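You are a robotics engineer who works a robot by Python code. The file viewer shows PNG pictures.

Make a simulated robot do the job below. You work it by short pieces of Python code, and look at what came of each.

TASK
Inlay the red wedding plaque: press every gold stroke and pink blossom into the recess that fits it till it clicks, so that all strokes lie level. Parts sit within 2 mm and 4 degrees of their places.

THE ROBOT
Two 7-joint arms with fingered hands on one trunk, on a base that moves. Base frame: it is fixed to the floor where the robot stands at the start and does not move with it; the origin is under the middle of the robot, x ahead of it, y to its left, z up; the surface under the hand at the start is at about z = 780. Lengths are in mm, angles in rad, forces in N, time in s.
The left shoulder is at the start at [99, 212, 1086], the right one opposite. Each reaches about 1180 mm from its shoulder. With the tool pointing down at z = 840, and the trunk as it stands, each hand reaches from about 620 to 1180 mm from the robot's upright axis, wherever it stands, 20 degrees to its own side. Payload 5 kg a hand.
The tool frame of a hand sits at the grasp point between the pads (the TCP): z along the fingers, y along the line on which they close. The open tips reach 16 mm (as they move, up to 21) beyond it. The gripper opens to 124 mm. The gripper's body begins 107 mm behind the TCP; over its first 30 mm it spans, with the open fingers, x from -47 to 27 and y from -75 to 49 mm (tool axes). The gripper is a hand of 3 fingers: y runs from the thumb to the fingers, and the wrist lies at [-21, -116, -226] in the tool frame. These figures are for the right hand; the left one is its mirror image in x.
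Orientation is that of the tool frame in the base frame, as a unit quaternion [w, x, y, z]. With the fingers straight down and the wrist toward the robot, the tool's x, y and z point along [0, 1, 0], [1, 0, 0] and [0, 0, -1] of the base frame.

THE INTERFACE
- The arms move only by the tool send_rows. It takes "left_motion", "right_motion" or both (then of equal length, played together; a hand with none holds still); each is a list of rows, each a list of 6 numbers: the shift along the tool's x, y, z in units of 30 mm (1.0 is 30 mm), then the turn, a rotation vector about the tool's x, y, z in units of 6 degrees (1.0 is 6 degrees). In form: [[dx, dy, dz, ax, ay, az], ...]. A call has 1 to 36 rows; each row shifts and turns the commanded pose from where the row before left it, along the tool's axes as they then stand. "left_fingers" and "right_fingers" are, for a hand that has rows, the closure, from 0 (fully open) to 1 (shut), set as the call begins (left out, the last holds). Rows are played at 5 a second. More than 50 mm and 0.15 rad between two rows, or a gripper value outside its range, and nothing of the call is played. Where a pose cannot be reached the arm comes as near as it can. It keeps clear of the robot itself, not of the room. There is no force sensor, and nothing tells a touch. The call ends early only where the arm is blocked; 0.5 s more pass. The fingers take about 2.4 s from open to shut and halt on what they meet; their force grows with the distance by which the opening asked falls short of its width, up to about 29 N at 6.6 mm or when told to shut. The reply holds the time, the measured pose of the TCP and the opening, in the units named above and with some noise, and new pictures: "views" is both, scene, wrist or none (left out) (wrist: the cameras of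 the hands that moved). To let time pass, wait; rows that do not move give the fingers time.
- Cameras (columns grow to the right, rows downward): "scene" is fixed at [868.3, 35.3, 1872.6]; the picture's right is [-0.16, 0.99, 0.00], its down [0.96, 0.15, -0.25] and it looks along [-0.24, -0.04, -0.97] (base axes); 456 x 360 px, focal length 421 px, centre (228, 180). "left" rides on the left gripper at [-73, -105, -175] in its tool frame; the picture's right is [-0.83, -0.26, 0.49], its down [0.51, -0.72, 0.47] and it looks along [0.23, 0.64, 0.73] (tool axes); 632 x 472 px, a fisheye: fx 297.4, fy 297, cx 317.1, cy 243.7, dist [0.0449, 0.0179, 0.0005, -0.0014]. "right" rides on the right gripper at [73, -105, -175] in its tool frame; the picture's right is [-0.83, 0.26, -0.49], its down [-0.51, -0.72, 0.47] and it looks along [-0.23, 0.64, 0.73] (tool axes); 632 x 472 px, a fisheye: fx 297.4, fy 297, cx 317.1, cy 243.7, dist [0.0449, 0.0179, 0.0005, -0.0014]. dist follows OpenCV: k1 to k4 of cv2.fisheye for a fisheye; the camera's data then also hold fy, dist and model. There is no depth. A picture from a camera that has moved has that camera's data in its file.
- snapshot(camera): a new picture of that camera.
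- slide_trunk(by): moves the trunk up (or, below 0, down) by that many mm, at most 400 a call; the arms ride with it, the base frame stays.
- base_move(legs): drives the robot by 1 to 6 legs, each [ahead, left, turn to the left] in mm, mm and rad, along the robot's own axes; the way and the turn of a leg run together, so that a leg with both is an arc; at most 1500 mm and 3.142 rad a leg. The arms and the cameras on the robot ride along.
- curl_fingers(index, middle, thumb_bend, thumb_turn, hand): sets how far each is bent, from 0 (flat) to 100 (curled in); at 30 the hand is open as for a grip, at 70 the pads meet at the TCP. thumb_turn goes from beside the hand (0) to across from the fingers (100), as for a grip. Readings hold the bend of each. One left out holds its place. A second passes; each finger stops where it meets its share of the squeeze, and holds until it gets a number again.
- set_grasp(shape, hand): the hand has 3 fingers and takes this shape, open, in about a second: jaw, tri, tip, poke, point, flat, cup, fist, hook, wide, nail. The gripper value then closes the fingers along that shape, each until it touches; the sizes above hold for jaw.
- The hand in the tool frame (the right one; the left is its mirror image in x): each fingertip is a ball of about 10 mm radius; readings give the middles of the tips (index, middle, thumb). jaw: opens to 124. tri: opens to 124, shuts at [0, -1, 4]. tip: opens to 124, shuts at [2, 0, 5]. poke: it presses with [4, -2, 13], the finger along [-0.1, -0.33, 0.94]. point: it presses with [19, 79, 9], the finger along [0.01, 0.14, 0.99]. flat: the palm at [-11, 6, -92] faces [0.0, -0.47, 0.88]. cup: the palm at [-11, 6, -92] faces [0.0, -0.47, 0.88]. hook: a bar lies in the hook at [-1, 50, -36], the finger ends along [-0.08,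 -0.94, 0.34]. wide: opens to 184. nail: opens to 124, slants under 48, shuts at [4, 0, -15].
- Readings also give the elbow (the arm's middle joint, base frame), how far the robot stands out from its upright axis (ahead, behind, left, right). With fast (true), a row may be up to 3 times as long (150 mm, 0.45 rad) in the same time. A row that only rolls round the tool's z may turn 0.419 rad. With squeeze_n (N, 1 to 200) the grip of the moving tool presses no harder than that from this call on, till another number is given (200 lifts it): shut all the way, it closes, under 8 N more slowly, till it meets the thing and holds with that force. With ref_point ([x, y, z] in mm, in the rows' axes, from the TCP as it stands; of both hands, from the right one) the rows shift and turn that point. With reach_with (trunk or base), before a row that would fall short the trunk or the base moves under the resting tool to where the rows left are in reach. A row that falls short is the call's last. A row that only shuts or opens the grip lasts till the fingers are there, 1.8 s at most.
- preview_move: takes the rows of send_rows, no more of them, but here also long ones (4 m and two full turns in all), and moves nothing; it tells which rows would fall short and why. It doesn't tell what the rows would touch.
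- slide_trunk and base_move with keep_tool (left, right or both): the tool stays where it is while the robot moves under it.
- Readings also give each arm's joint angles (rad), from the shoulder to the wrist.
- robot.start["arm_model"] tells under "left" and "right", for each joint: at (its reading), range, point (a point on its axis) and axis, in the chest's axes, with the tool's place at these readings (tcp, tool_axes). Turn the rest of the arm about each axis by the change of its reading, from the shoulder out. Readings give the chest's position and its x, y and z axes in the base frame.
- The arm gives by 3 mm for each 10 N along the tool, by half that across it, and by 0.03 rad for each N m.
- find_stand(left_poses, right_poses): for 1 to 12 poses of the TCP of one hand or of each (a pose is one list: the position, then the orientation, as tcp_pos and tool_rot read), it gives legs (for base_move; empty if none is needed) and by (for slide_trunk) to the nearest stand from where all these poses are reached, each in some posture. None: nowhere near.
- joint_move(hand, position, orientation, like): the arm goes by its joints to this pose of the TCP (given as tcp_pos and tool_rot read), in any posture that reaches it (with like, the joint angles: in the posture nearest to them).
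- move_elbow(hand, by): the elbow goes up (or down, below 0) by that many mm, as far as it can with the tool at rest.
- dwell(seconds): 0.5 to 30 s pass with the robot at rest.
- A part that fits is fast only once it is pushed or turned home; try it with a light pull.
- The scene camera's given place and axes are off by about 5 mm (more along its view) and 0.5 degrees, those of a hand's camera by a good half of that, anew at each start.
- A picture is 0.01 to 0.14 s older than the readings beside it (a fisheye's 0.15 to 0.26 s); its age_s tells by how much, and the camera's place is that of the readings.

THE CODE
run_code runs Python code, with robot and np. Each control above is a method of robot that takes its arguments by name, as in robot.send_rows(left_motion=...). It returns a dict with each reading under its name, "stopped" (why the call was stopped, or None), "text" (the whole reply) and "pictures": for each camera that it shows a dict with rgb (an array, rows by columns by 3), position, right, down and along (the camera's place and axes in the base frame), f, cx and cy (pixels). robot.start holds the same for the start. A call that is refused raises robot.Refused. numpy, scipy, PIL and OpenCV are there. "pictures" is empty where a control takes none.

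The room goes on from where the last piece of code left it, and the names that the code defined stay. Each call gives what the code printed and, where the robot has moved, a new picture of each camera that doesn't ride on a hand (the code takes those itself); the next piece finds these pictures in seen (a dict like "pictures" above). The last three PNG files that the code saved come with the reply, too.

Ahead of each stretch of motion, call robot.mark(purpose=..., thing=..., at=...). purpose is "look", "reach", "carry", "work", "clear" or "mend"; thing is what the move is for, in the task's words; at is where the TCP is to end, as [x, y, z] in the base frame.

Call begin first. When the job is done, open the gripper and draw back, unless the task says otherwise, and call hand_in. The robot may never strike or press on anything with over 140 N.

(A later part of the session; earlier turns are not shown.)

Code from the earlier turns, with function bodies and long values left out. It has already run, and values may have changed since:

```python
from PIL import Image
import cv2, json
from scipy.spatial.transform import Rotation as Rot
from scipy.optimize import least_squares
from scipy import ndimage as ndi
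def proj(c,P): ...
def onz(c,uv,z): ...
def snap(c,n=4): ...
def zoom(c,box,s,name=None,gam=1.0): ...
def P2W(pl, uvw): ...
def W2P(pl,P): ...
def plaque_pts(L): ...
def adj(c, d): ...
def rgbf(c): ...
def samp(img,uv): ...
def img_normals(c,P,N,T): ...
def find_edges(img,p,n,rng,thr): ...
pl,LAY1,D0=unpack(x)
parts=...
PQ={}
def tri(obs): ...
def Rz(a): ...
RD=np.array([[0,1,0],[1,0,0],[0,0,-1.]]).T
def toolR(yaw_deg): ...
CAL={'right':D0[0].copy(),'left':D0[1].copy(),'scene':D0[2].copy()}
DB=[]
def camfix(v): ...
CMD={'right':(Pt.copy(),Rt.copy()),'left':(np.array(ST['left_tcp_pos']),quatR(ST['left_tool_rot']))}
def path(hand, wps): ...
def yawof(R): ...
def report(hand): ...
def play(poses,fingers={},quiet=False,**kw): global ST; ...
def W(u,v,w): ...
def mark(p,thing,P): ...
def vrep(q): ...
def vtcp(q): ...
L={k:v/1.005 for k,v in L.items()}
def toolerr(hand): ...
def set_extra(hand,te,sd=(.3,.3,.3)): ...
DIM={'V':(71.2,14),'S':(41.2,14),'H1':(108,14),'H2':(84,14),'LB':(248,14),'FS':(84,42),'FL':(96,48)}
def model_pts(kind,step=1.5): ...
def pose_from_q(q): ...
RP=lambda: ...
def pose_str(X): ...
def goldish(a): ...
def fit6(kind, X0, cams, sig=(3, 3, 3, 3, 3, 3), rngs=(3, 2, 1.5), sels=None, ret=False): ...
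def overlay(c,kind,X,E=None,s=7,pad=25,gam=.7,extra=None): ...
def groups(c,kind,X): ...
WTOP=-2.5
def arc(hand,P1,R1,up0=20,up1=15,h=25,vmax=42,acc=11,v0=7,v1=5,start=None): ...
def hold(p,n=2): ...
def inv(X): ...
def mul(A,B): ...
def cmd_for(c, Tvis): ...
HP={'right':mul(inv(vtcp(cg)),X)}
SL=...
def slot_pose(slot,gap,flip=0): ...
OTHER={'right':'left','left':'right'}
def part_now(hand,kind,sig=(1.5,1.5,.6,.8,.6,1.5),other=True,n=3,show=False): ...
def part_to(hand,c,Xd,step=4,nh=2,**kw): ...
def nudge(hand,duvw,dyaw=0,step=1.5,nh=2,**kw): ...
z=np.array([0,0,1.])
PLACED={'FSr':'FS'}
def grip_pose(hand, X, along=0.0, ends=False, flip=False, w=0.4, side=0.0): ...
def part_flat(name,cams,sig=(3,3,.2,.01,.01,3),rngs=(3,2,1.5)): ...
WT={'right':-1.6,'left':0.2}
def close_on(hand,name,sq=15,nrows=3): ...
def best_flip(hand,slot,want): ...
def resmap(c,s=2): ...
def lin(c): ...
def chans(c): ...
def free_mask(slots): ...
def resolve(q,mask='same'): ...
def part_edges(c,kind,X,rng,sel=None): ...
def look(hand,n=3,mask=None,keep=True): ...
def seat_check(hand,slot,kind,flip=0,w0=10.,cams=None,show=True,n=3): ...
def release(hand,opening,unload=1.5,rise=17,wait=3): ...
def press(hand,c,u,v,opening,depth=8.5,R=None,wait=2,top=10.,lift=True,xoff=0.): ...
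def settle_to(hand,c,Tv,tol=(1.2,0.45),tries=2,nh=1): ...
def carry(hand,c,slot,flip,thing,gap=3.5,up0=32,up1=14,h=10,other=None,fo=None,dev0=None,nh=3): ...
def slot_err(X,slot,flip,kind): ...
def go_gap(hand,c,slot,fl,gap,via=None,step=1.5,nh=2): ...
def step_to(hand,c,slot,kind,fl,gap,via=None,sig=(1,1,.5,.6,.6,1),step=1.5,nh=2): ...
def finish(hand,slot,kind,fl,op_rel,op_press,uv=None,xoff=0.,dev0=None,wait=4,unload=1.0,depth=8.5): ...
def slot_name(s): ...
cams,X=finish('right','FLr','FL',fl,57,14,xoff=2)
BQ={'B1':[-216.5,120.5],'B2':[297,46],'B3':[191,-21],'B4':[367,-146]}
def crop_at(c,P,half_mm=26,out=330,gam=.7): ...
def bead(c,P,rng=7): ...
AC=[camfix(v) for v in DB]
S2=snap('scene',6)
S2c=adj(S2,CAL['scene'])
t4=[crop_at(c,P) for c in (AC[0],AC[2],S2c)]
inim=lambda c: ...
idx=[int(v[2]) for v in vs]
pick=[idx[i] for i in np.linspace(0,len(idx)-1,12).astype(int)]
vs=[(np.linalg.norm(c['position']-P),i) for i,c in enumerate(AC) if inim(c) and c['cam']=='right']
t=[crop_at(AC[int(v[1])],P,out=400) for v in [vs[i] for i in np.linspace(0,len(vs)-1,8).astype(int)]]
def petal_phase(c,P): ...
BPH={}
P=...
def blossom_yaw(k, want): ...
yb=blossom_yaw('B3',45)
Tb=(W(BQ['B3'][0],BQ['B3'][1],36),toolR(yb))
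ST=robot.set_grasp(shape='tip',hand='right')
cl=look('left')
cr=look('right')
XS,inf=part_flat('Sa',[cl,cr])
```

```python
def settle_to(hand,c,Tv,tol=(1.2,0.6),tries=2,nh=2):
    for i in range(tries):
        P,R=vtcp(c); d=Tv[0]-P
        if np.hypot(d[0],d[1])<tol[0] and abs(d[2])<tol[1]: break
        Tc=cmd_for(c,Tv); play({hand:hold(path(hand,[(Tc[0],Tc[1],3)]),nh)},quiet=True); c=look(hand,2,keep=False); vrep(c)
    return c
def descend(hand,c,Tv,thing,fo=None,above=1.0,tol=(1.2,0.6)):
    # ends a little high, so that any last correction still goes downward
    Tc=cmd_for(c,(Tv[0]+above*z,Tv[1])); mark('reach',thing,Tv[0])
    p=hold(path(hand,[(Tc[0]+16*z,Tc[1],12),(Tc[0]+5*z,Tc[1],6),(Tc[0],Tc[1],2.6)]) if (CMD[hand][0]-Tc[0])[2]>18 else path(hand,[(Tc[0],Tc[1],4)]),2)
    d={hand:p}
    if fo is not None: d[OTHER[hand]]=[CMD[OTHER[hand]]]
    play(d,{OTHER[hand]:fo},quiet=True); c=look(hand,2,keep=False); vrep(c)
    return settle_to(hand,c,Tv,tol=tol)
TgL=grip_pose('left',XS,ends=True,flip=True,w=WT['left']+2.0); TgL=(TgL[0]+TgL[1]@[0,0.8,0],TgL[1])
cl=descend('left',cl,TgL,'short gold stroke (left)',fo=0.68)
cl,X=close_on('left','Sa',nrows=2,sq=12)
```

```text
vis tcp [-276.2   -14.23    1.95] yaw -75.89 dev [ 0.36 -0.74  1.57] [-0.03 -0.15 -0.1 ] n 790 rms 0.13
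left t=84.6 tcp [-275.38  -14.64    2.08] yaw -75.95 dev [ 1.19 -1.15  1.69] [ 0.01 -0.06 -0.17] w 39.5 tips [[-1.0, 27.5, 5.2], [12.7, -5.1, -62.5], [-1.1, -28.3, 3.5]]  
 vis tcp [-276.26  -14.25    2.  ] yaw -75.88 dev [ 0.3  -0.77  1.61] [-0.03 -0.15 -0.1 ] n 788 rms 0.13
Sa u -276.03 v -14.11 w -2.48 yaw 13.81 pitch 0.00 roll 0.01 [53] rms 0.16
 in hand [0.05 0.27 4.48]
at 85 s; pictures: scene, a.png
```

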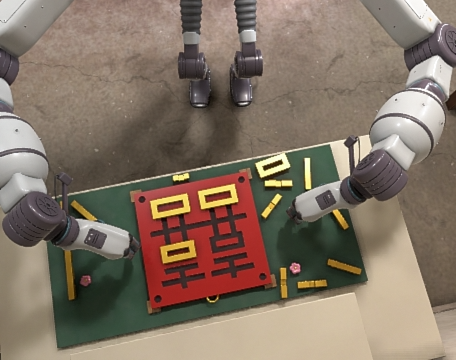

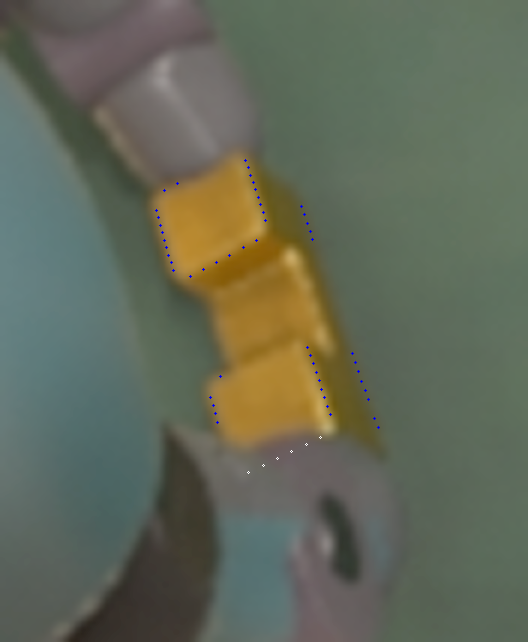

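```python
NOTCH=14.8
def top_edges(kind,l=None,w=None,step=2.0,notch=None):
    notch=NOTCH if notch is None else notch
    L_,Wd=DIM[kind]; l=L_ if l is None else l; w=Wd if w is None else w
    P=[];N=[]
    def rect(x0,x1,y0,y1,nx,ny,sg=1,m=1.8):
        for t in np.linspace(0,1,nx):
            x=x0+m+t*(x1-x0-2*m); P.extend([(x,y0),(x,y1)]); N.extend([(0,sg),(0,-sg)])
        for t in np.linspace(0,1,ny):
            y=y0+m+t*(y1-y0-2*m); P.extend([(x0,y),(x1,y)]); N.extend([(sg,0),(-sg,0)])
    if kind in 'VS':
        n=max(int((L_-14)/2/step),3); rect(-l/2,-notch/2,-w/2,w/2,n,11); rect(notch/2,l/2,-w/2,w/2,n,11)
    else:
        rect(-l/2,l/2,-w/2,w/2,int(L_/step),max(int(Wd/step),11))
        if kind[0]=='F':
            t=14+(w-Wd); rect(-l/2+t,l/2-t,-w/2+t,w/2-t,int((L_-28)/step),max(int((Wd-28)/step),4),-1)
    P=np.array(P,float);N=np.array(N,float)
    return np.c_[P,np.zeros(len(P))],np.c_[N,np.zeros(len(P))]
MP={k:model_pts(k,1.0 if k in 'VS' else 1.5) for k in DIM}
AC=[camfix(v) for v in DB]
def size_check(name,cams):
    kind=parts[name][0]; q=PQ[name].copy(); q[3]=WTOP; P0=pose_from_q(q)[0]
    cams=[c for c in cams if np.linalg.norm(c['position']-P0)<430]
    X,inf=fit6(kind,pose_from_q(q),cams,(3,3,.3,.01,.01,3)); M=MP[kind]; Pw=X[0]+M['P']@X[1].T; acc={}
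    for c,(e,n,ok,b,s) in zip(cams,inf['E']):
        r=(np.sum((proj(c,Pw)-e)*n,1)-b)/img_normals(c,Pw,M['N']@X[1].T,M['T']@X[1].T)[2]
        for i in np.where(ok&(M['typ']==0))[0]: acc.setdefault((int(M['F'][i,0]),int(M['F'][i,1]),round(float(M['P'][i]@M['F'][i]),1)),[]).append(r[i])
    print(name,len(cams),pose_str(X),{k:(round(float(np.median(v)),2),len(v)) for k,v in sorted(acc.items())})
for nm in ('Sb','Vc','Vd','Vb','Va','H2b','H1a','H1b'): size_check(nm,AC)
```

```text
Sb 26 u 22.44 v -165.83 w -2.83 yaw -0.89 pitch 0.00 roll -0.00 {(-1, 0, -7.4): (-0.36, 144), (-1, 0, 20.6): (-0.22, 154), (0, -1, 7.0): (-0.23, 338), (0, 1, 7.0): (-0.19, 364), (1, 0, -7.4): (-0.37, 115), (1, 0, 20.6): (-0.12, 154)}
Vc 21 u -193.21 v -43.33 w -2.57 yaw 40.58 pitch -0.00 roll 0.00 {(-1, 0, -7.4): (0.2, 111), (-1, 0, 35.6): (-0.08, 176), (0, -1, 7.0): (-0.11, 822), (0, 1, 7.0): (-0.05, 833), (1, 0, -7.4): (-0.0, 132), (1, 0, 35.6): (0.18, 176)}
Vd 21 u -224.76 v -97.63 w -2.53 yaw -11.33 pitch -0.00 roll 0.00 {(-1, 0, -7.4): (-0.08, 162), (-1, 0, 35.6): (-0.22, 148), (0, -1, 7.0): (-0.03, 812), (0, 1, 7.0): (0.0, 896), (1, 0, -7.4): (-0.17, 120), (1, 0, 35.6): (-0.11, 176)}
Vb 11 u -178.54 v 150.88 w -2.46 yaw 79.36 pitch -0.00 roll -0.00 {(-1, 0, -7.4): (0.36, 55), (-1, 0, 35.6): (0.18, 55), (0, -1, 7.0): (-0.08, 275), (0, 1, 7.0): (-0.11, 272), (1, 0, -7.4): (0.17, 51), (1, 0, 35.6): (0.28, 55)}
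Va 11 u -246.23 v 168.35 w -2.49 yaw -7.76 pitch -0.00 roll 0.00 {(-1, 0, -7.4): (-0.07, 21), (-1, 0, 35.6): (-0.09, 94), (0, -1, 7.0): (0.19, 341), (0, 1, 7.0): (0.19, 174), (1, 0, -7.4): (-0.01, 59), (1, 0, 35.6): (-0.12, 50)}
H2b 21 u -306.05 v -108.00 w -2.63 yaw 77.61 pitch -0.00 roll -0.00 {(-1, 0, 42.0): (-0.07, 107), (0, -1, 7.0): (-0.33, 487), (0, 1, 7.0): (-0.38, 470), (1, 0, 42.0): (-0.26, 108)}
H1a 11 u -350.18 v 1.25 w -2.57 yaw 108.74 pitch -0.00 roll 0.00 {(-1, 0, 54.0): (0.01, 66), (0, -1, 7.0): (-0.07, 432), (0, 1, 7.0): (-0.05, 432), (1, 0, 54.0): (0.01, 66)}
H1b 23 u 274.05 v -114.17 w -2.63 yaw -50.39 pitch -0.00 roll 0.00 {(-1, 0, 54.0): (0.06, 165), (0, -1, 7.0): (0.16, 656), (0, 1, 7.0): (0.16, 667), (1, 0, 54.0): (0.51, 52)}
at 85 s; pictures: none, as the robot has not moved
```

```python
X,inf=part_flat('Sa',[cl],sig=(3,3,.3,.3,.2,3)); HP['left']=mul(inv(vtcp(cl)),X)
fl=best_flip('left','Sl',0); CUR={'Sl':'S'}
carry('left',cl,'Sl',fl,'short gold stroke (left)',gap=3.5,up0=26,dev0=(0,-.3,1.0))
cl,X,cams=part_now('left','S',sig=(1.5,1.5,.6,2,.8,2),show=True); print('  corner err %.2f, gap %.2f..%.2f'%slot_err(X,'Sl',fl,'S'))
```

```text
Sa u -276.09 v -14.14 w -2.46 yaw 13.80 pitch 0.00 roll 0.01 [79] rms 0.15
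left t=88.1 tcp [-61.07  92.81  23.48] yaw 0.28 dev [ 0.81 -1.4   1.02] [-0.12 -0.04 -0.14] w 37.5 tips [[-1.0, 27.5, 5.2], [13.0, -1.9, -70.5], [0.1, -28.4, 3.8]]  
 vis tcp [-61.78  92.78  23.19] yaw 0.18 dev [ 0.1  -1.43  0.73] [-0.01 -0.04 -0.24] n 539 rms 0.08
 part u -62.05 v 92.46 w 19.27 yaw 90.32 pitch 0.66 roll -1.08 gap 3.77 [54, 109] rms 0.18 slip [-0.5   0.2   0.53] [-1.13  0.55  0.47]
  corner err 1.85, gap 3.41..4.14
at 88 s; pictures: scene, a.png, b.png
```

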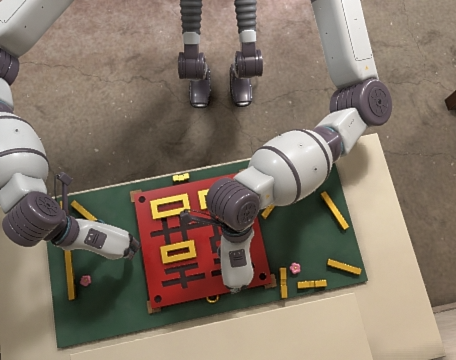

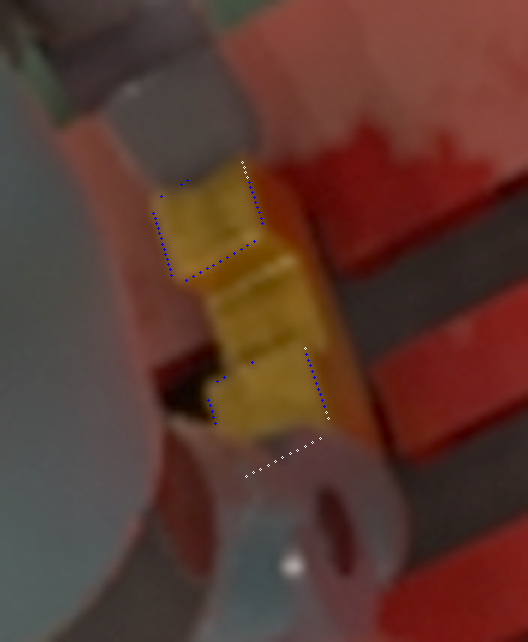

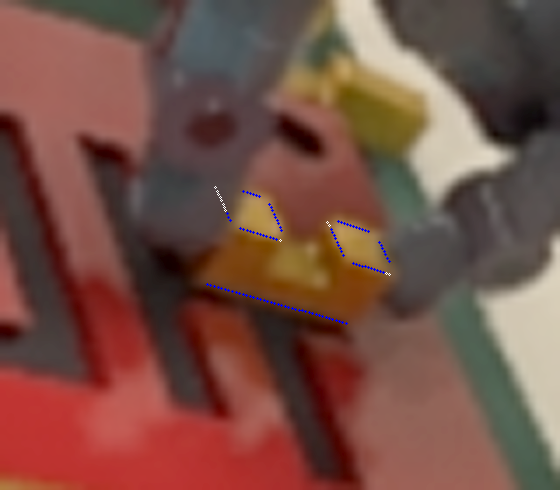

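```python
def part_edges(c,kind,X,rng,sel=None):
    M=MP[kind]; Pw=X[0]+M['P']@X[1].T; Nw=M['N']@X[1].T; Tw=M['T']@X[1].T; Fw=M['F']@X[1].T
    p,n,sc=img_normals(c,Pw,Nw,Tw); im=rgbf(c); vd=c['position']-Pw; vd/=np.linalg.norm(vd,axis=1,keepdims=True); face=np.sum(vd*Fw,1)
    e=p.copy(); ok=np.zeros(len(p),bool); gg=np.zeros(len(p)); t=M['typ']==0; b=~t&(face>0.25); near=t&(face>0.02); far=t&(face<=0.02); G,Y=chans(c)
    for m,img,thr in ((near,G,2.5),(far,Y,3),(b,Y,1.8)):
        if m.any(): e[m],ok[m],gg[m]=find_edges(img,p[m],n[m],rng,thr)
    a=samp(im,(e+2.2*n)[:,None])[:,0]; o=samp(im,(e-3*n)[:,None])[:,0]; ga=samp(G,(e+2.2*n)[:,None])[:,0]
    gold=lambda a:(a[:,0]>55)&(a[:,1]>0.6*a[:,0])&(a[:,2]<0.62*a[:,1])&(a[:,0]>=0.98*a[:,1])
    ok[t]&=(gold(a)&(gg>0.085*ga))[t]
    grey=(np.abs(o[:,0]-o[:,1])<0.2*o[:,1]+3)&(o[:,2]>0.82*o[:,1])&(o[:,1]>45)&(o[:,0]>0.95*o[:,1])
    teal=(o[:,2]>1.15*o[:,0])&(o[:,2]>o[:,1])
    ok[t]&=~(grey|teal)[t]
    ok[far]&=~gold(o[far])|(o[far,1]<0.75*a[far,1])
    ok[b]&=(a[b,2]<0.62*a[b,1])&(a[b,0]>0.9*a[b,1])
    h,w=im.shape[:2]; ok&=(e[:,0]>4)&(e[:,0]<w-5)&(e[:,1]>4)&(e[:,1]<h-5)
    if sel is not None: ok&=sel
    Q=W2P(pl,Pw); ok&=~(~t&(np.abs(Q[:,0])<150)&(np.abs(Q[:,1])<146)&(Q[:,2]<0.7))
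    bias=np.where(t,-0.25+np.maximum(0,np.abs(face)-.5)*.8+np.where(face>0.02,.12,0),-0.1)
    sg=np.where(t,np.where(near&(face<.13),.4,.25),.5)*np.sqrt(np.maximum(1,np.linalg.norm(c['position']-X[0])/230))
    return e,n,ok,bias,sg
def red_edges(c,pl,L,rng=3,mask=None):
    P,N,K=plaque_pts(L); Pw=P2W(pl,P); Nw=P2W(pl,P+N)-Pw; T=np.cross(Nw,[0,0,1.])
    p,n,sc=img_normals(c,Pw,Nw,T)
    im=rgbf(c); e,ok,g=find_edges(np.ascontiguousarray(lin(c)[...,0]),p,n,rng,4.5)
    a=samp(im,(e+2.0*n)[:,None])[:,0]; b=samp(im,(e-2.5*n)[:,None])[:,0]
    ok&=(a[:,0]>1.6*a[:,1])&(a[:,0]>80)&(a[:,0]>1.6*a[:,2])&(b[:,0]<0.7*a[:,0])&(b[:,1]<120)&(a[:,1]<a[:,2]+22)&(b[:,1]<b[:,2]+22)
    h,w=im.shape[:2]; ok&=(e[:,0]>4)&(e[:,0]<w-5)&(e[:,1]>4)&(e[:,1]<h-5)
    if c.get('model')=='fisheye': ok&=np.hypot(e[:,0]-c['cx'],e[:,1]-c['cy'])<335
    if mask is not None: ok&=mask
    return e,n,ok
cams=[resolve(v) for v in cams]; cl=cams[0]; vrep(cl)
X,inf=fit6('S',X,cams,(1.5,1.5,.6,1.5,.8,2)); print(pose_str(X),inf['n'],inf['rms'],inf['sd']); HP['left']=mul(inv(vtcp(cl)),X)
Image.fromarray(resmap(cl)).save('c.png')
cl,X,cams=step_to('left',cl,'Sl','S',fl,0.6,step=2,sig=(.7,.7,.4,1,.6,.8))
```

```text
vis tcp [-61.79  92.78  23.16] yaw 0.18 dev [ 0.09 -1.43  0.7 ] [-0.03 -0.03 -0.23] n 611 rms 0.08
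u -61.99 v 92.34 w 19.37 yaw 90.26 pitch 0.95 roll -0.65 [89, 102] 0.15100783852554397 [0.21 0.14 0.24 0.71 0.59 0.41]
 vis tcp [-62.01  95.6   19.88] yaw 0.16 dev [-0.21 -0.3   0.7 ] [-0.11  0.    0.01] n 596 rms 0.09
 part u -62.14 v 95.08 w 16.37 yaw 90.28 pitch 0.17 roll 0.17 gap 0.87 [88, 100] rms 0.16 slip [-0.14 -0.11  0.28] [0.24 0.11 0.03]
  corner err 0.97, gap 0.79..0.95
at 89 s; pictures: scene, c.png, a.png, b.png
```

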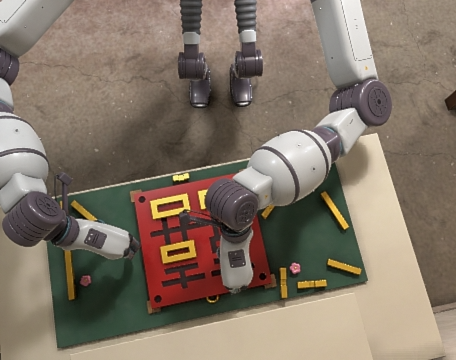

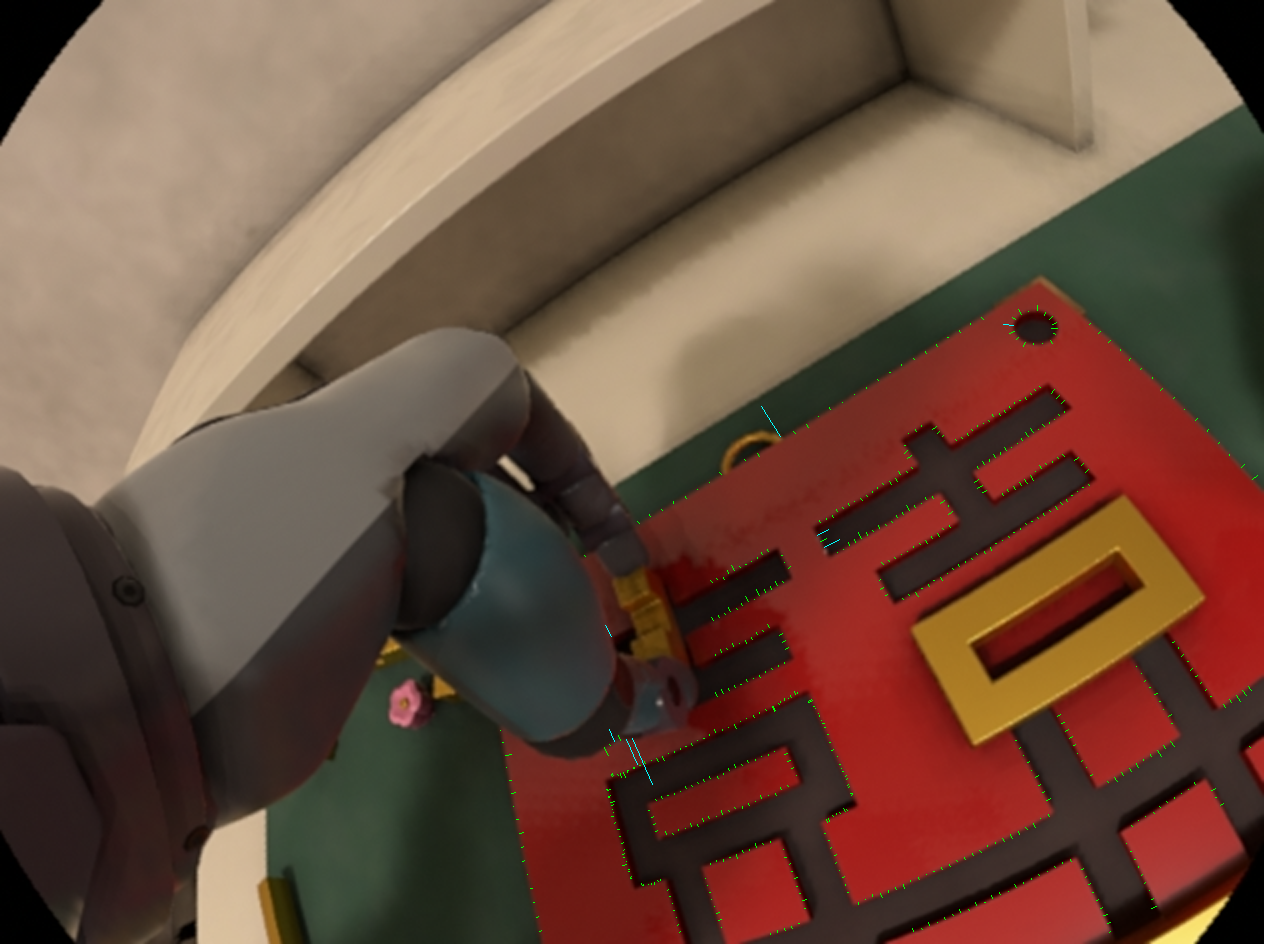

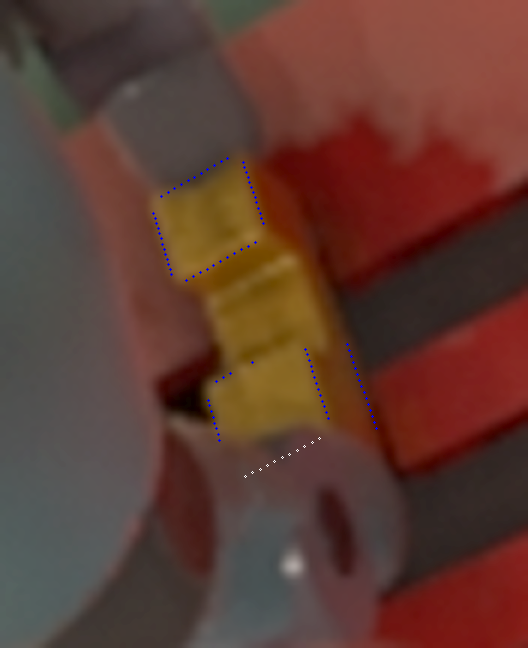

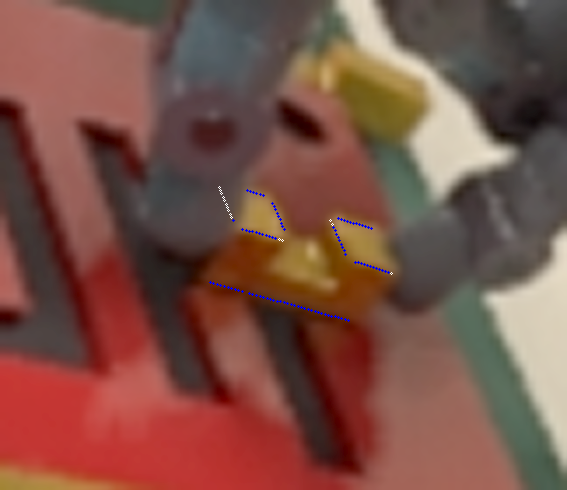

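```python
mark('work','short gold stroke (left)',CMD['left'][0]-3*z)
def step_in(hand,c,slot,kind,fl,gap=-2.6,via=0.4,sig=(.7,.7,.4,1,.6,.8),wait=1):
    Ta=cmd_for(c,mul(slot_pose(slot,via,fl),inv(HP[hand]))); Tb=cmd_for(c,mul(slot_pose(slot,gap,fl),inv(HP[hand])))
    n=max(2,int(np.ceil((via-gap)/1.5)))
    play({hand:hold(path(hand,[(Ta[0],Ta[1],4)]),wait)+hold([(Ta[0]+(Tb[0]-Ta[0])*(i+1)/n,Tb[1]) for i in range(n)],2)},quiet=True)
    c,X,cams=part_now(hand,kind,sig=sig,show=True); print('  corner err %.2f, gap %.2f..%.2f'%slot_err(X,slot,fl,kind)); return c,X,cams
cl,X,cams=step_in('left',cl,'Sl','S',fl)
```

```text
vis tcp [-61.12  94.3   17.04] yaw 0.17 dev [ 0.5  -0.61  1.33] [0.05 0.18 0.31] n 594 rms 0.09
 part u -61.13 v 93.74 w 13.67 yaw 90.66 pitch 0.16 roll 0.70 gap -1.83 [73, 58] rms 0.18 slip [-0.04 -0.11  0.14] [0.49 0.06 0.37]
  corner err 0.87, gap -1.97..-1.69
at 90 s; pictures: scene, a.png, b.png
```

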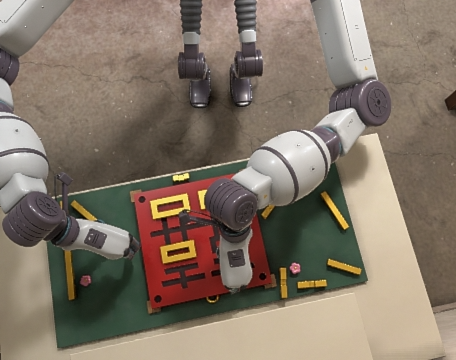

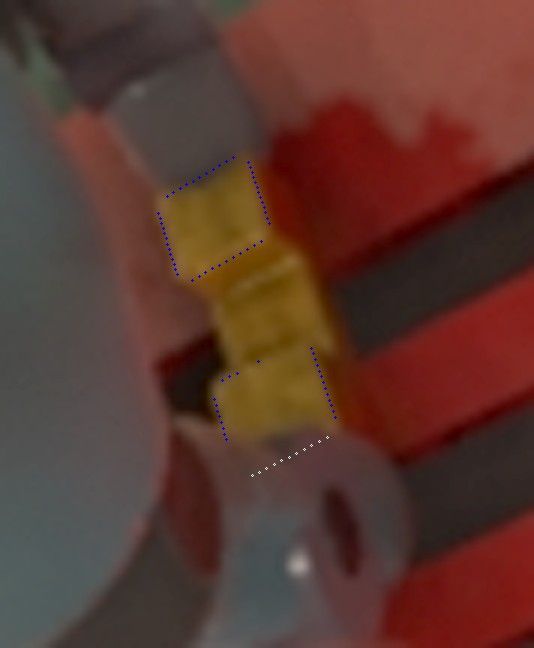

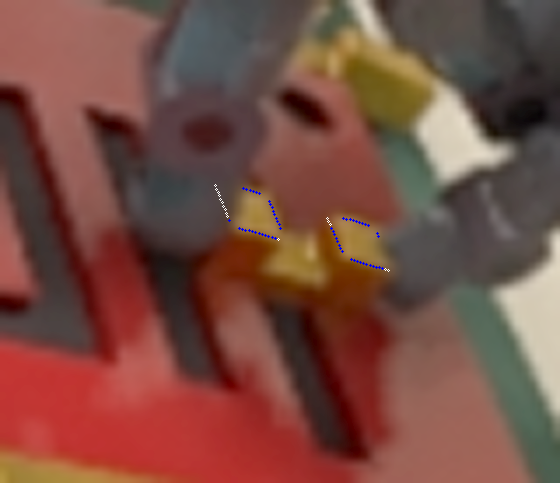

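```python
cams,X=finish('left','Sl','S',fl,49,7,wait=4)
```

```text
left t=92.2 tcp [-61.08  94.2   35.58] yaw 0.27 dev [ 0.53 -0.71  1.86] [-0.02  0.18  0.4 ] w 49.0 tips [[-0.1, 34.6, 4.8], [13.1, -3.8, -57.0], [-0.5, -36.2, 4.6]]  
Sl u -62.01 v 94.11 w 11.08 yaw 89.93 pitch 0.31 roll -0.79 [78, 88] rms 0.12 sd [0.25 0.89 0.48]
left t=95.5 tcp [-61.67  92.93  37.28] yaw -0.30 dev [ 0.28 -1.67  1.98] [-0.05  0.1   0.11] w 6.8 tips [[-3.0, 13.1, 6.2], [13.1, -3.8, -57.0], [-0.4, -14.8, 2.7]]  
Sl u -62.29 v 93.99 w 11.05 yaw 90.00 pitch -0.40 roll -0.54 [35, 89] rms 0.15 sd [0.25 1.06 0.58]
at 96 s; pictures: scene, a.png, b.png
```

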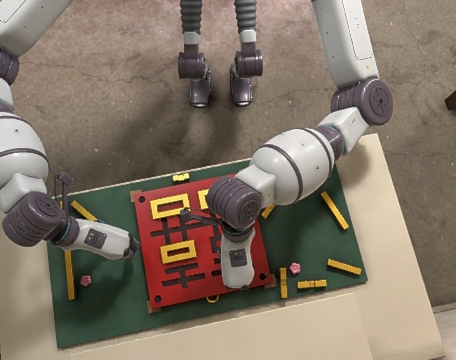

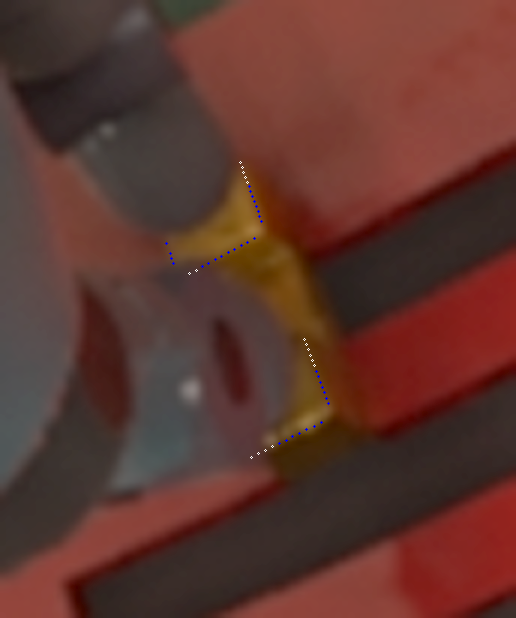

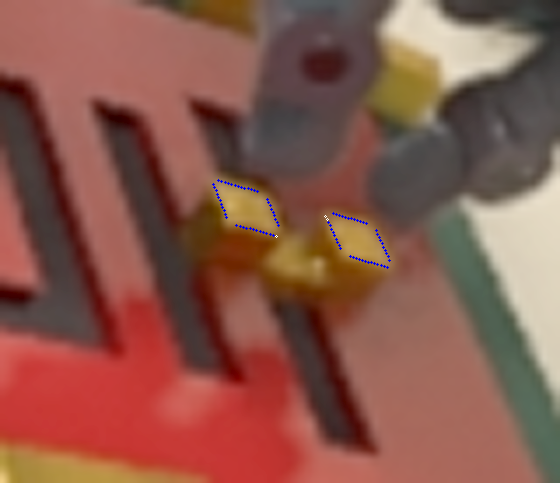

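```python
c=cams[0]; vrep(c); c['dev0']=np.array([0.3,-1.0,1.5])
mark('work','press short gold stroke home',W(-62,94,27))
press('left',c,-62.3,94.4,7,wait=0,depth=11,lift=False)
cams,X=seat_check('left','Sl','S',fl,10.); vrep(cams[0])
Image.fromarray(crop_at(cams[1],W(-62,94,20),60,800)).save('c.png')
```

```text
vis tcp [-61.63  93.74  36.18] yaw -0.35 dev [ 0.32 -0.86  0.88] [0.11 0.12 0.05] n 667 rms 0.09
left t=97.5 tcp [-61.93  93.66  28.18] yaw -0.30 dev [ 0.67 -2.24 12.98] [-0.13 -0.41  0.16] w 4.4 tips [[-3.0, 13.1, 6.2], [13.1, -3.8, -57.0], [0.2, -13.3, 3.1]]  
Sl u -62.24 v 93.92 w 9.16 yaw 89.93 pitch -0.30 roll 0.15 [5, 32] rms 0.29 sd [0.49 1.41 1.14]
 vis tcp [-62.9   94.65  27.06] yaw -0.40 dev [-0.3  -1.25 11.86] [-0.16 -0.18  0.06] n 646 rms 0.09
at 98 s; pictures: scene, a.png, b.png, c.png
```

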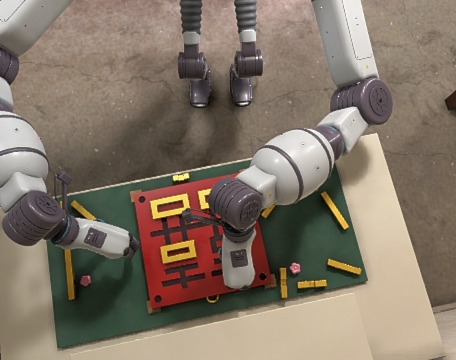

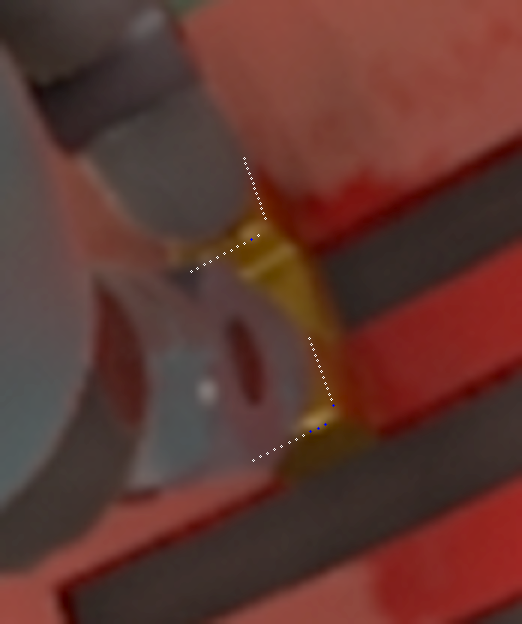

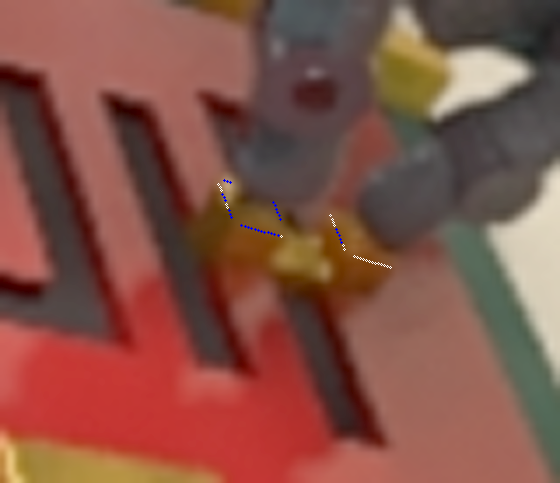

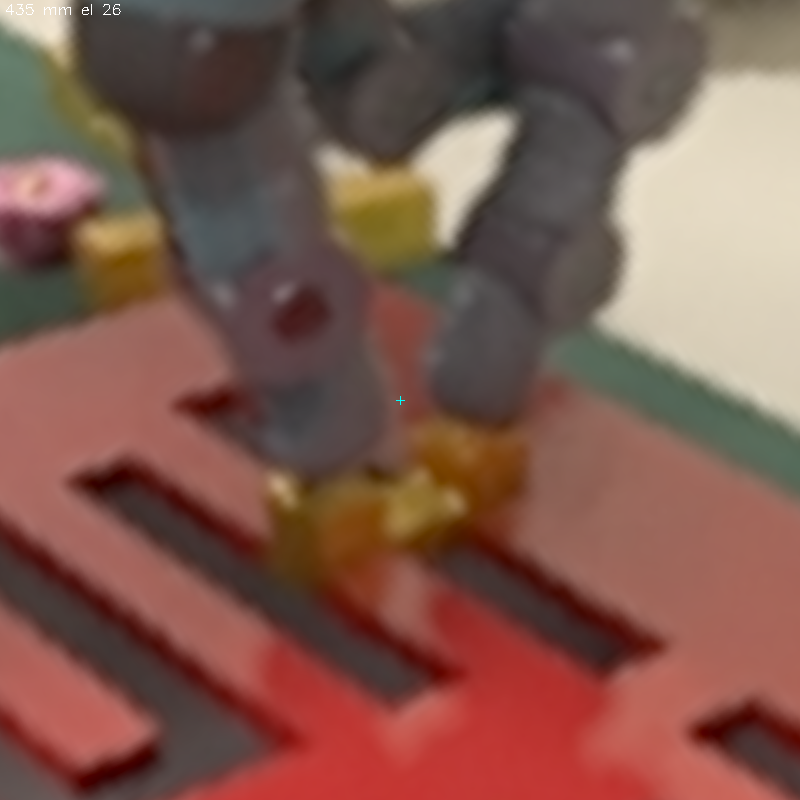

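```python
def lift_off(hand,dz=21,f=None):
    P,R=CMD[hand]; play({hand:hold([(P+dz*s*z,R) for s in (.2,.5,.8,.95,1)],2)},{hand:f},quiet=True)
lift_off('left',24)
cams,X=seat_check('left','Sl','S',fl,10.,n=5); vrep(cams[0])
```

```text
Sl u -62.01 v 93.93 w 9.75 yaw 90.06 pitch -0.52 roll -1.04 [79, 90] rms 0.19 sd [0.24 0.98 0.52]
 vis tcp [-63.29  95.5   40.98] yaw -0.34 dev [-0.69 -0.4   1.78] [0.18 0.01 0.12] n 664 rms 0.09
at 99 s; pictures: scene, a.png, b.png
```

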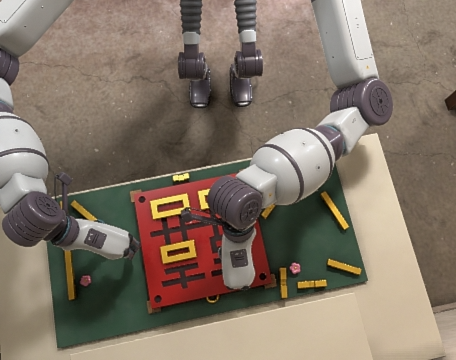

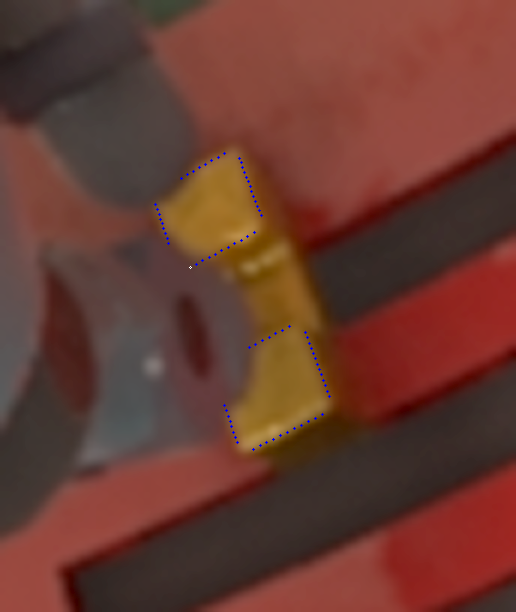

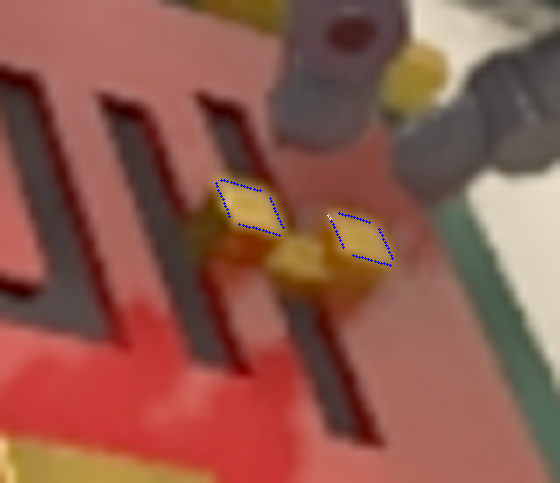

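```python
PLACED['Sl']='S'; CUR={}
press.__defaults__=(12.,None,2,10.,True,0.)
cl,cr=cams
XV=pose_from_q(PQ['Vd']); TgL=grip_pose('left',XV,along=-18,w=33); print(W2P(pl,TgL[0]),yawof(TgL[1]))
mark('reach','upright gold stroke',TgL[0]-31*z)
play({'left':hold(arc('left',*TgL,up0=2,up1=3,h=5),1)},{'left':0.825})
cr=look('right'); vrep(cr)
b=bead(cr,W(*BQ['B3'])); print(b, W2P(pl,onz(cr,b[0],pl[2]-3.1)) if b else None)
def tipcentre(hand):
    t=np.array(ST[hand+'_fingertips']); return (t[0]+t[2])/2
print(tipcentre('right'),ST['right_fingertips'])
Rb=toolR(yb); TgR=(W(BQ['B3'][0],BQ['B3'][1],WT['right']+2.0)+Rb@[-0.7,0.8,0],Rb)
cr=descend('right',cr,TgR,'pink blossom')
Image.fromarray(zoom(cr,(250,220,390,400),6,gam=.7)).save('a.png')
```

```text
[-242.08  -93.86   33.  ] -11.265891835397042
left t=101.7 tcp [-241.92  -95.05   33.78] yaw -11.26 dev [ 0.16 -1.19  0.78] [-0.07 -0.09  0.01] w 20.8 tips [[-1.6, 20.6, 6.0], [13.1, -3.8, -57.0], [-0.6, -21.5, 2.7]]  
 vis tcp [191.86 -20.87  35.24] yaw 56.62 dev [-1.35 -0.67 -0.76] [ 0.17 -0.05 -0.31] n 770 rms 0.12
(array([297.34, 318.59]), np.float32(45.653336)) [193.53 -20.18  -3.1 ]
[ 0.35 -1.25  4.05] [[0.7, 28.8, 5.4], [-12.8, -3.7, -56.0], [0.0, -31.3, 2.7]]
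 vis tcp [192.75 -18.54   1.77] yaw 57.10 dev [-1.52 -0.03 -0.39] [ 0.31 -0.09 -0.13] n 753 rms 0.11
 vis tcp [192.73 -18.58  -0.4 ] yaw 57.11 dev [-1.72  0.57 -1.19] [-0.06 -0.19  0.06] n 752 rms 0.12
 vis tcp [193.51 -20.06   1.09] yaw 56.61 dev [-1.14 -0.31 -0.5 ] [-0.01  0.23 -0.25] n 754 rms 0.12
at 105 s; pictures: scene, a.png
```

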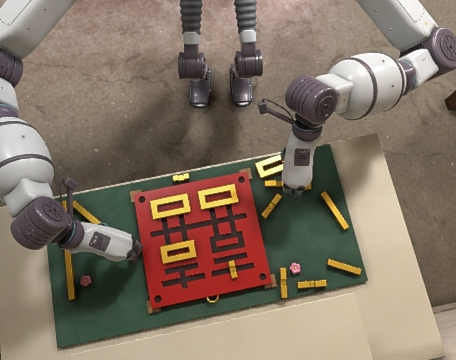

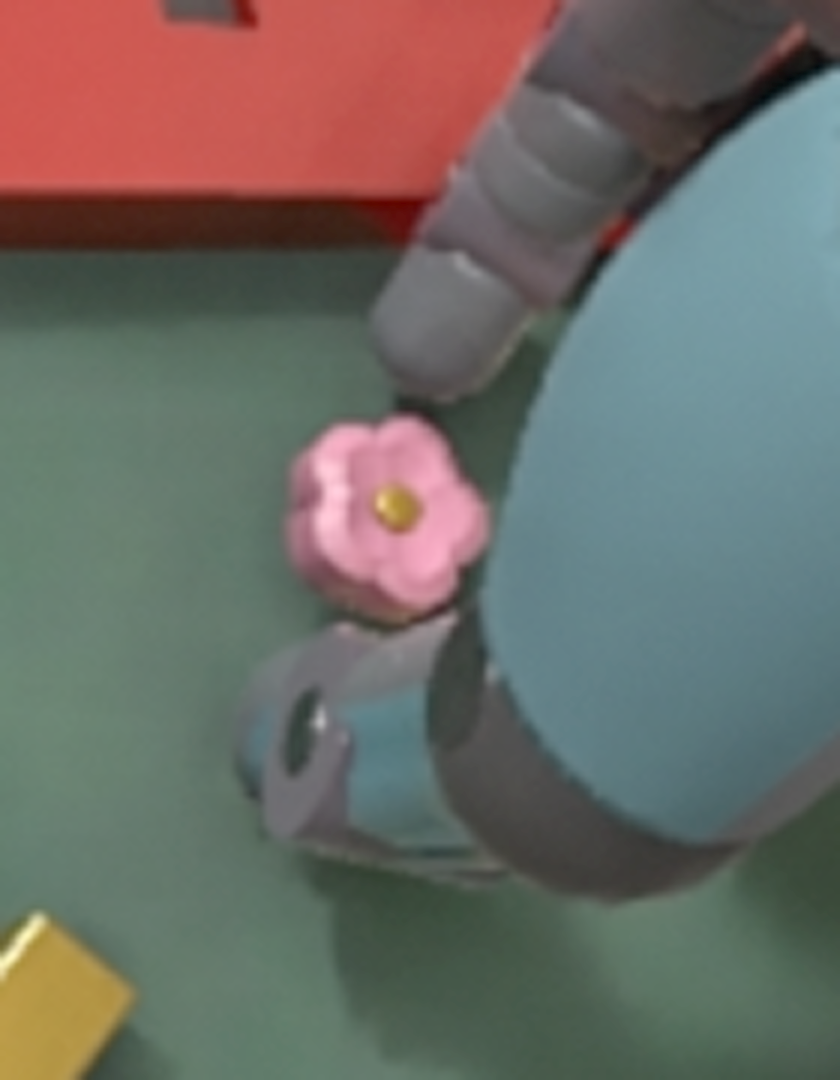

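```python
for k,(su,sv) in {'Bnr':(1,-1),'Bfr':(1,1),'Bnl':(-1,-1),'Bfl':(-1,1)}.items(): SL[k]=(su*L['hu'],sv*L['hv'],0)
WB=-3.1
def bead_point(cams,P0,sig=(1.5,1.5,.5),rng=7):
    obs=[(c,b[0]) for c in cams for b in [bead(c,P0,rng)] if b is not None]
    if not obs: print('  no bead'); return P0,0
    f=lambda P:np.concatenate([(proj(c,P)-uv)/.15 for c,uv in obs]+[(P-P0)/np.array(sig)])
    s=least_squares(f,P0); return s.x,len(obs)
def close_blossom(hand,name,sq=12):
    play({hand:[CMD[hand]]*2},{hand:1.0},squeeze_n=sq)
    c=look(hand,3); vrep(c); P,n=bead_point([c],W(BQ[name][0],BQ[name][1],WB),(4,4,.1),9); T=vtcp(c)
    HP[hand]=mul(inv(T),(P,T[1]@RD.T@np.eye(3)) ); HP[hand]=(HP[hand][0],(T[1].T@Rz(pl[3]+np.radians(yawof(T[1])))))
    print(' bead',W2P(pl,P),n,'in hand',HP[hand][0]); Image.fromarray(crop_at(c,P,45,700)).save('a.png'); return c
def bead_now(hand,sig=(1.5,1.5,.6),n=3):
    c=look(hand,n); o=look(OTHER[hand],n,keep=False); T=vtcp(c); P0=mul(T,HP[hand])[0]
    P,k=bead_point([c]+([o] if o['nfit']>200 else []),P0,sig); HP[hand]=(T[1].T@(P-T[0]),HP[hand][1]); vrep(c); q=W2P(pl,P)
    print(' bead',q,'gap %.2f'%(q[2]-WB-18),'views',k,'slip',W2P(pl,P)-W2P(pl,P0))
    Image.fromarray(np.hstack([crop_at(c,P,45,700),crop_at(o,P,45,700)])).save('a.png'); return c,q,[c,o]
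def bead_cmd(hand,c,slot,gap,yaw,dev0=None):
    Xd=(W(SL[slot][0],SL[slot][1],WB+18+gap),Rz(pl[3]+np.radians(yaw))); Tv=mul(Xd,inv(HP[hand])); Tc=cmd_for(c,Tv)
    if dev0 is not None: Tc=(Tv[0]-RP()@np.array(dev0,float),Tc[1])
    return Tc
cr=close_blossom('right','B3')
```

```text
right t=106.8 tcp [194.98 -19.59   1.08] yaw 56.87 dev [ 0.33  0.16 -0.51] [-0.15  0.06  0.  ] w 18.0 tips [[3.2, 15.5, 4.5], [-13.1, -5.2, -66.7], [0.2, -20.2, 3.1]]  
 vis tcp [193.4  -19.87   0.58] yaw 56.79 dev [-1.24 -0.13 -1.01] [-0.16  0.01 -0.08] n 754 rms 0.11
 bead [194.89 -21.03  -3.1 ] 1 in hand [ 0.15 -1.87  3.69]
at 107 s; pictures: scene, a.png
```

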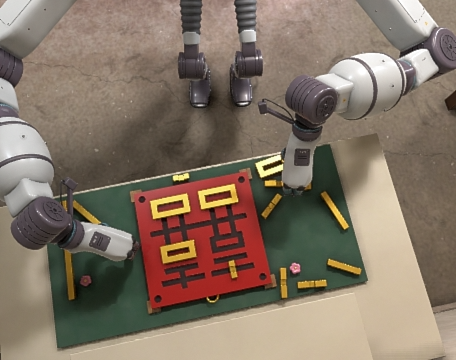

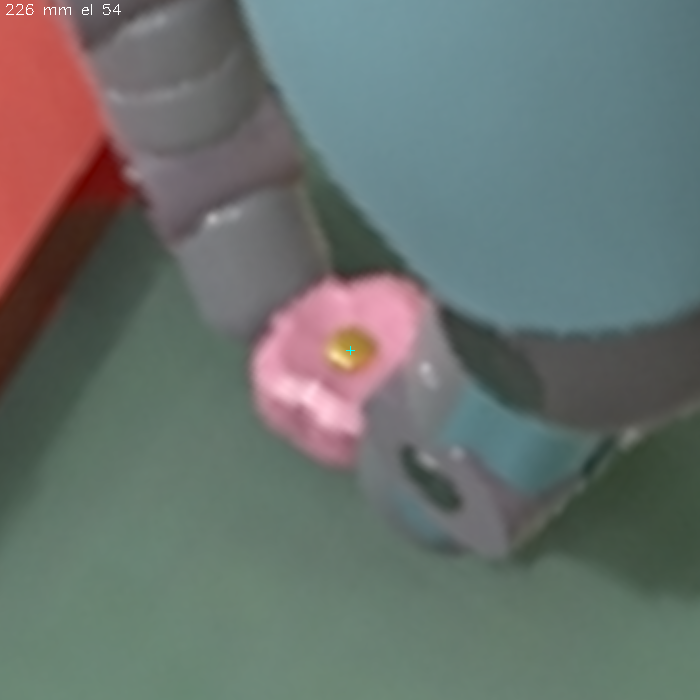

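```python
def carry_b(hand,c,slot,yaw,gap=3.5,dev0=None,up0=30,nh=3):
    Tc=bead_cmd(hand,c,slot,gap,yaw,dev0); mark('carry','pink blossom',Tc[0])
    play({hand:hold(arc(hand,*Tc,up0=up0,up1=13,h=8),nh)})
CUR={'Bnr':'B'}
carry_b('right',cr,'Bnr',0,dev0=(-.8,0,-1.2))
cr,q,cams=bead_now('right'); print(SL['Bnr'])
```

```text
right t=110.0 tcp [ 132.11 -124.62   23.68] yaw 0.28 dev [ 0.22 -0.53  0.39] [-0.07  0.1   0.2 ] w 17.7 tips [[2.9, 17.4, 4.6], [-12.9, -3.3, -71.0], [0.8, -21.2, 2.4]]  
 vis tcp [ 131.47 -123.66   22.98] yaw 0.24 dev [-0.42  0.43 -0.3 ] [-0.03 -0.1   0.16] n 813 rms 0.08
 bead [ 130.88 -125.91   19.23] gap 4.33 views 1 slip [-0.43 -0.37 -0.06]
(np.float64(130.93246952092352), np.float64(-125.97424816716156), 0)
at 110 s; pictures: scene, a.png
```

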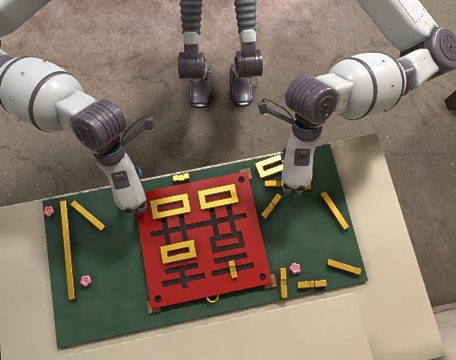

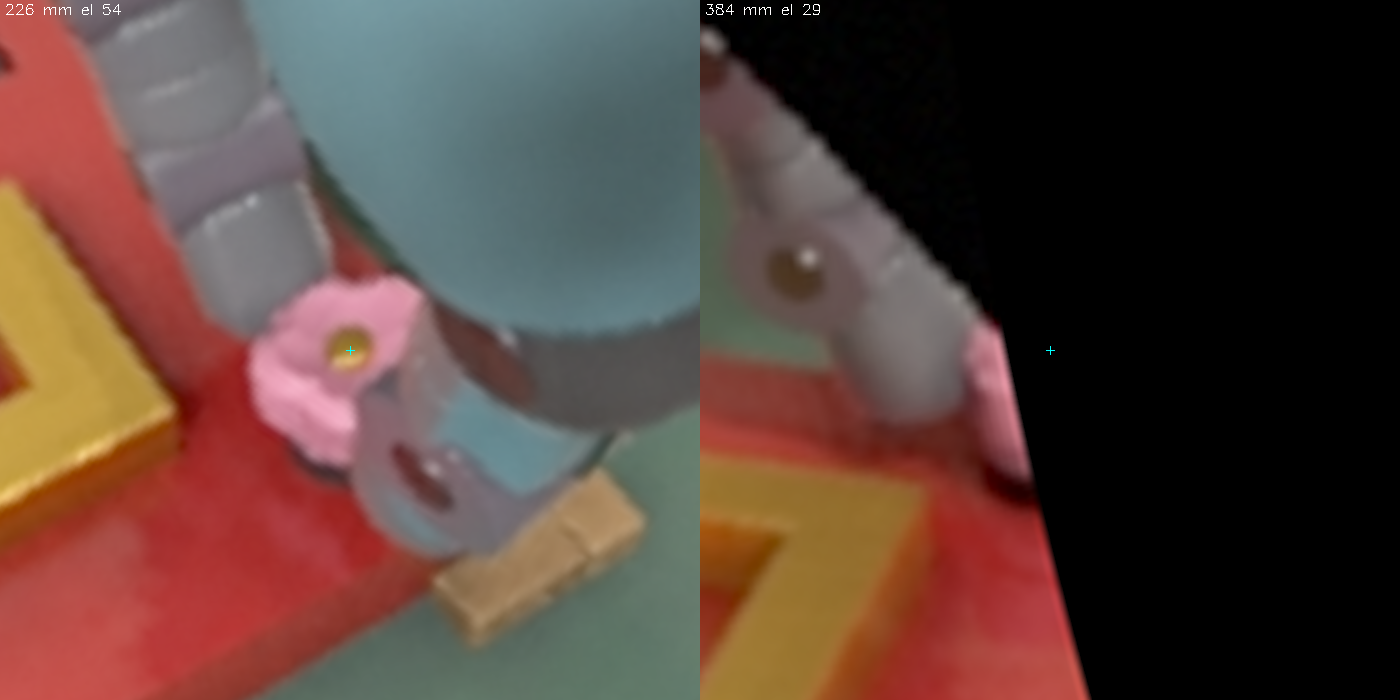

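```python
def bead_step(hand,c,slot,gap,via=None,wait=1):
    yaw=np.degrees(Rot.from_matrix(mul(vtcp(c),HP[hand])[1]).as_euler('ZYX')[0]-pl[3])
    Tb=bead_cmd(hand,c,slot,gap,yaw); p=[]
    if via is not None:
        Ta=bead_cmd(hand,c,slot,via,yaw); n=max(2,int(np.ceil((via-gap)/1.5)))
        p=hold(path(hand,[(Ta[0],Ta[1],2.5)]),wait)+[(Ta[0]+(Tb[0]-Ta[0])*(i+1)/n,Tb[1]) for i in range(n)]
    else: p=path(hand,[(Tb[0],Tb[1],2)])
    play({hand:hold(p,2)},quiet=True); return bead_now(hand,sig=(1,1,.3))
mark('work','pink blossom',CMD['right'][0]-7*z)
cr,q,cams=bead_step('right',cr,'Bnr',-3.0,via=0.8,wait=0)
```

```text
vis tcp [ 131.42 -123.69   16.72] yaw 0.29 dev [-0.51  0.46  0.77] [ 0.15 -0.3   0.21] n 798 rms 0.07
 bead [ 130.83 -126.07   12.95] gap -1.95 views 1 slip [-0.   -0.14 -0.01]
at 112 s; pictures: scene, a.png
```

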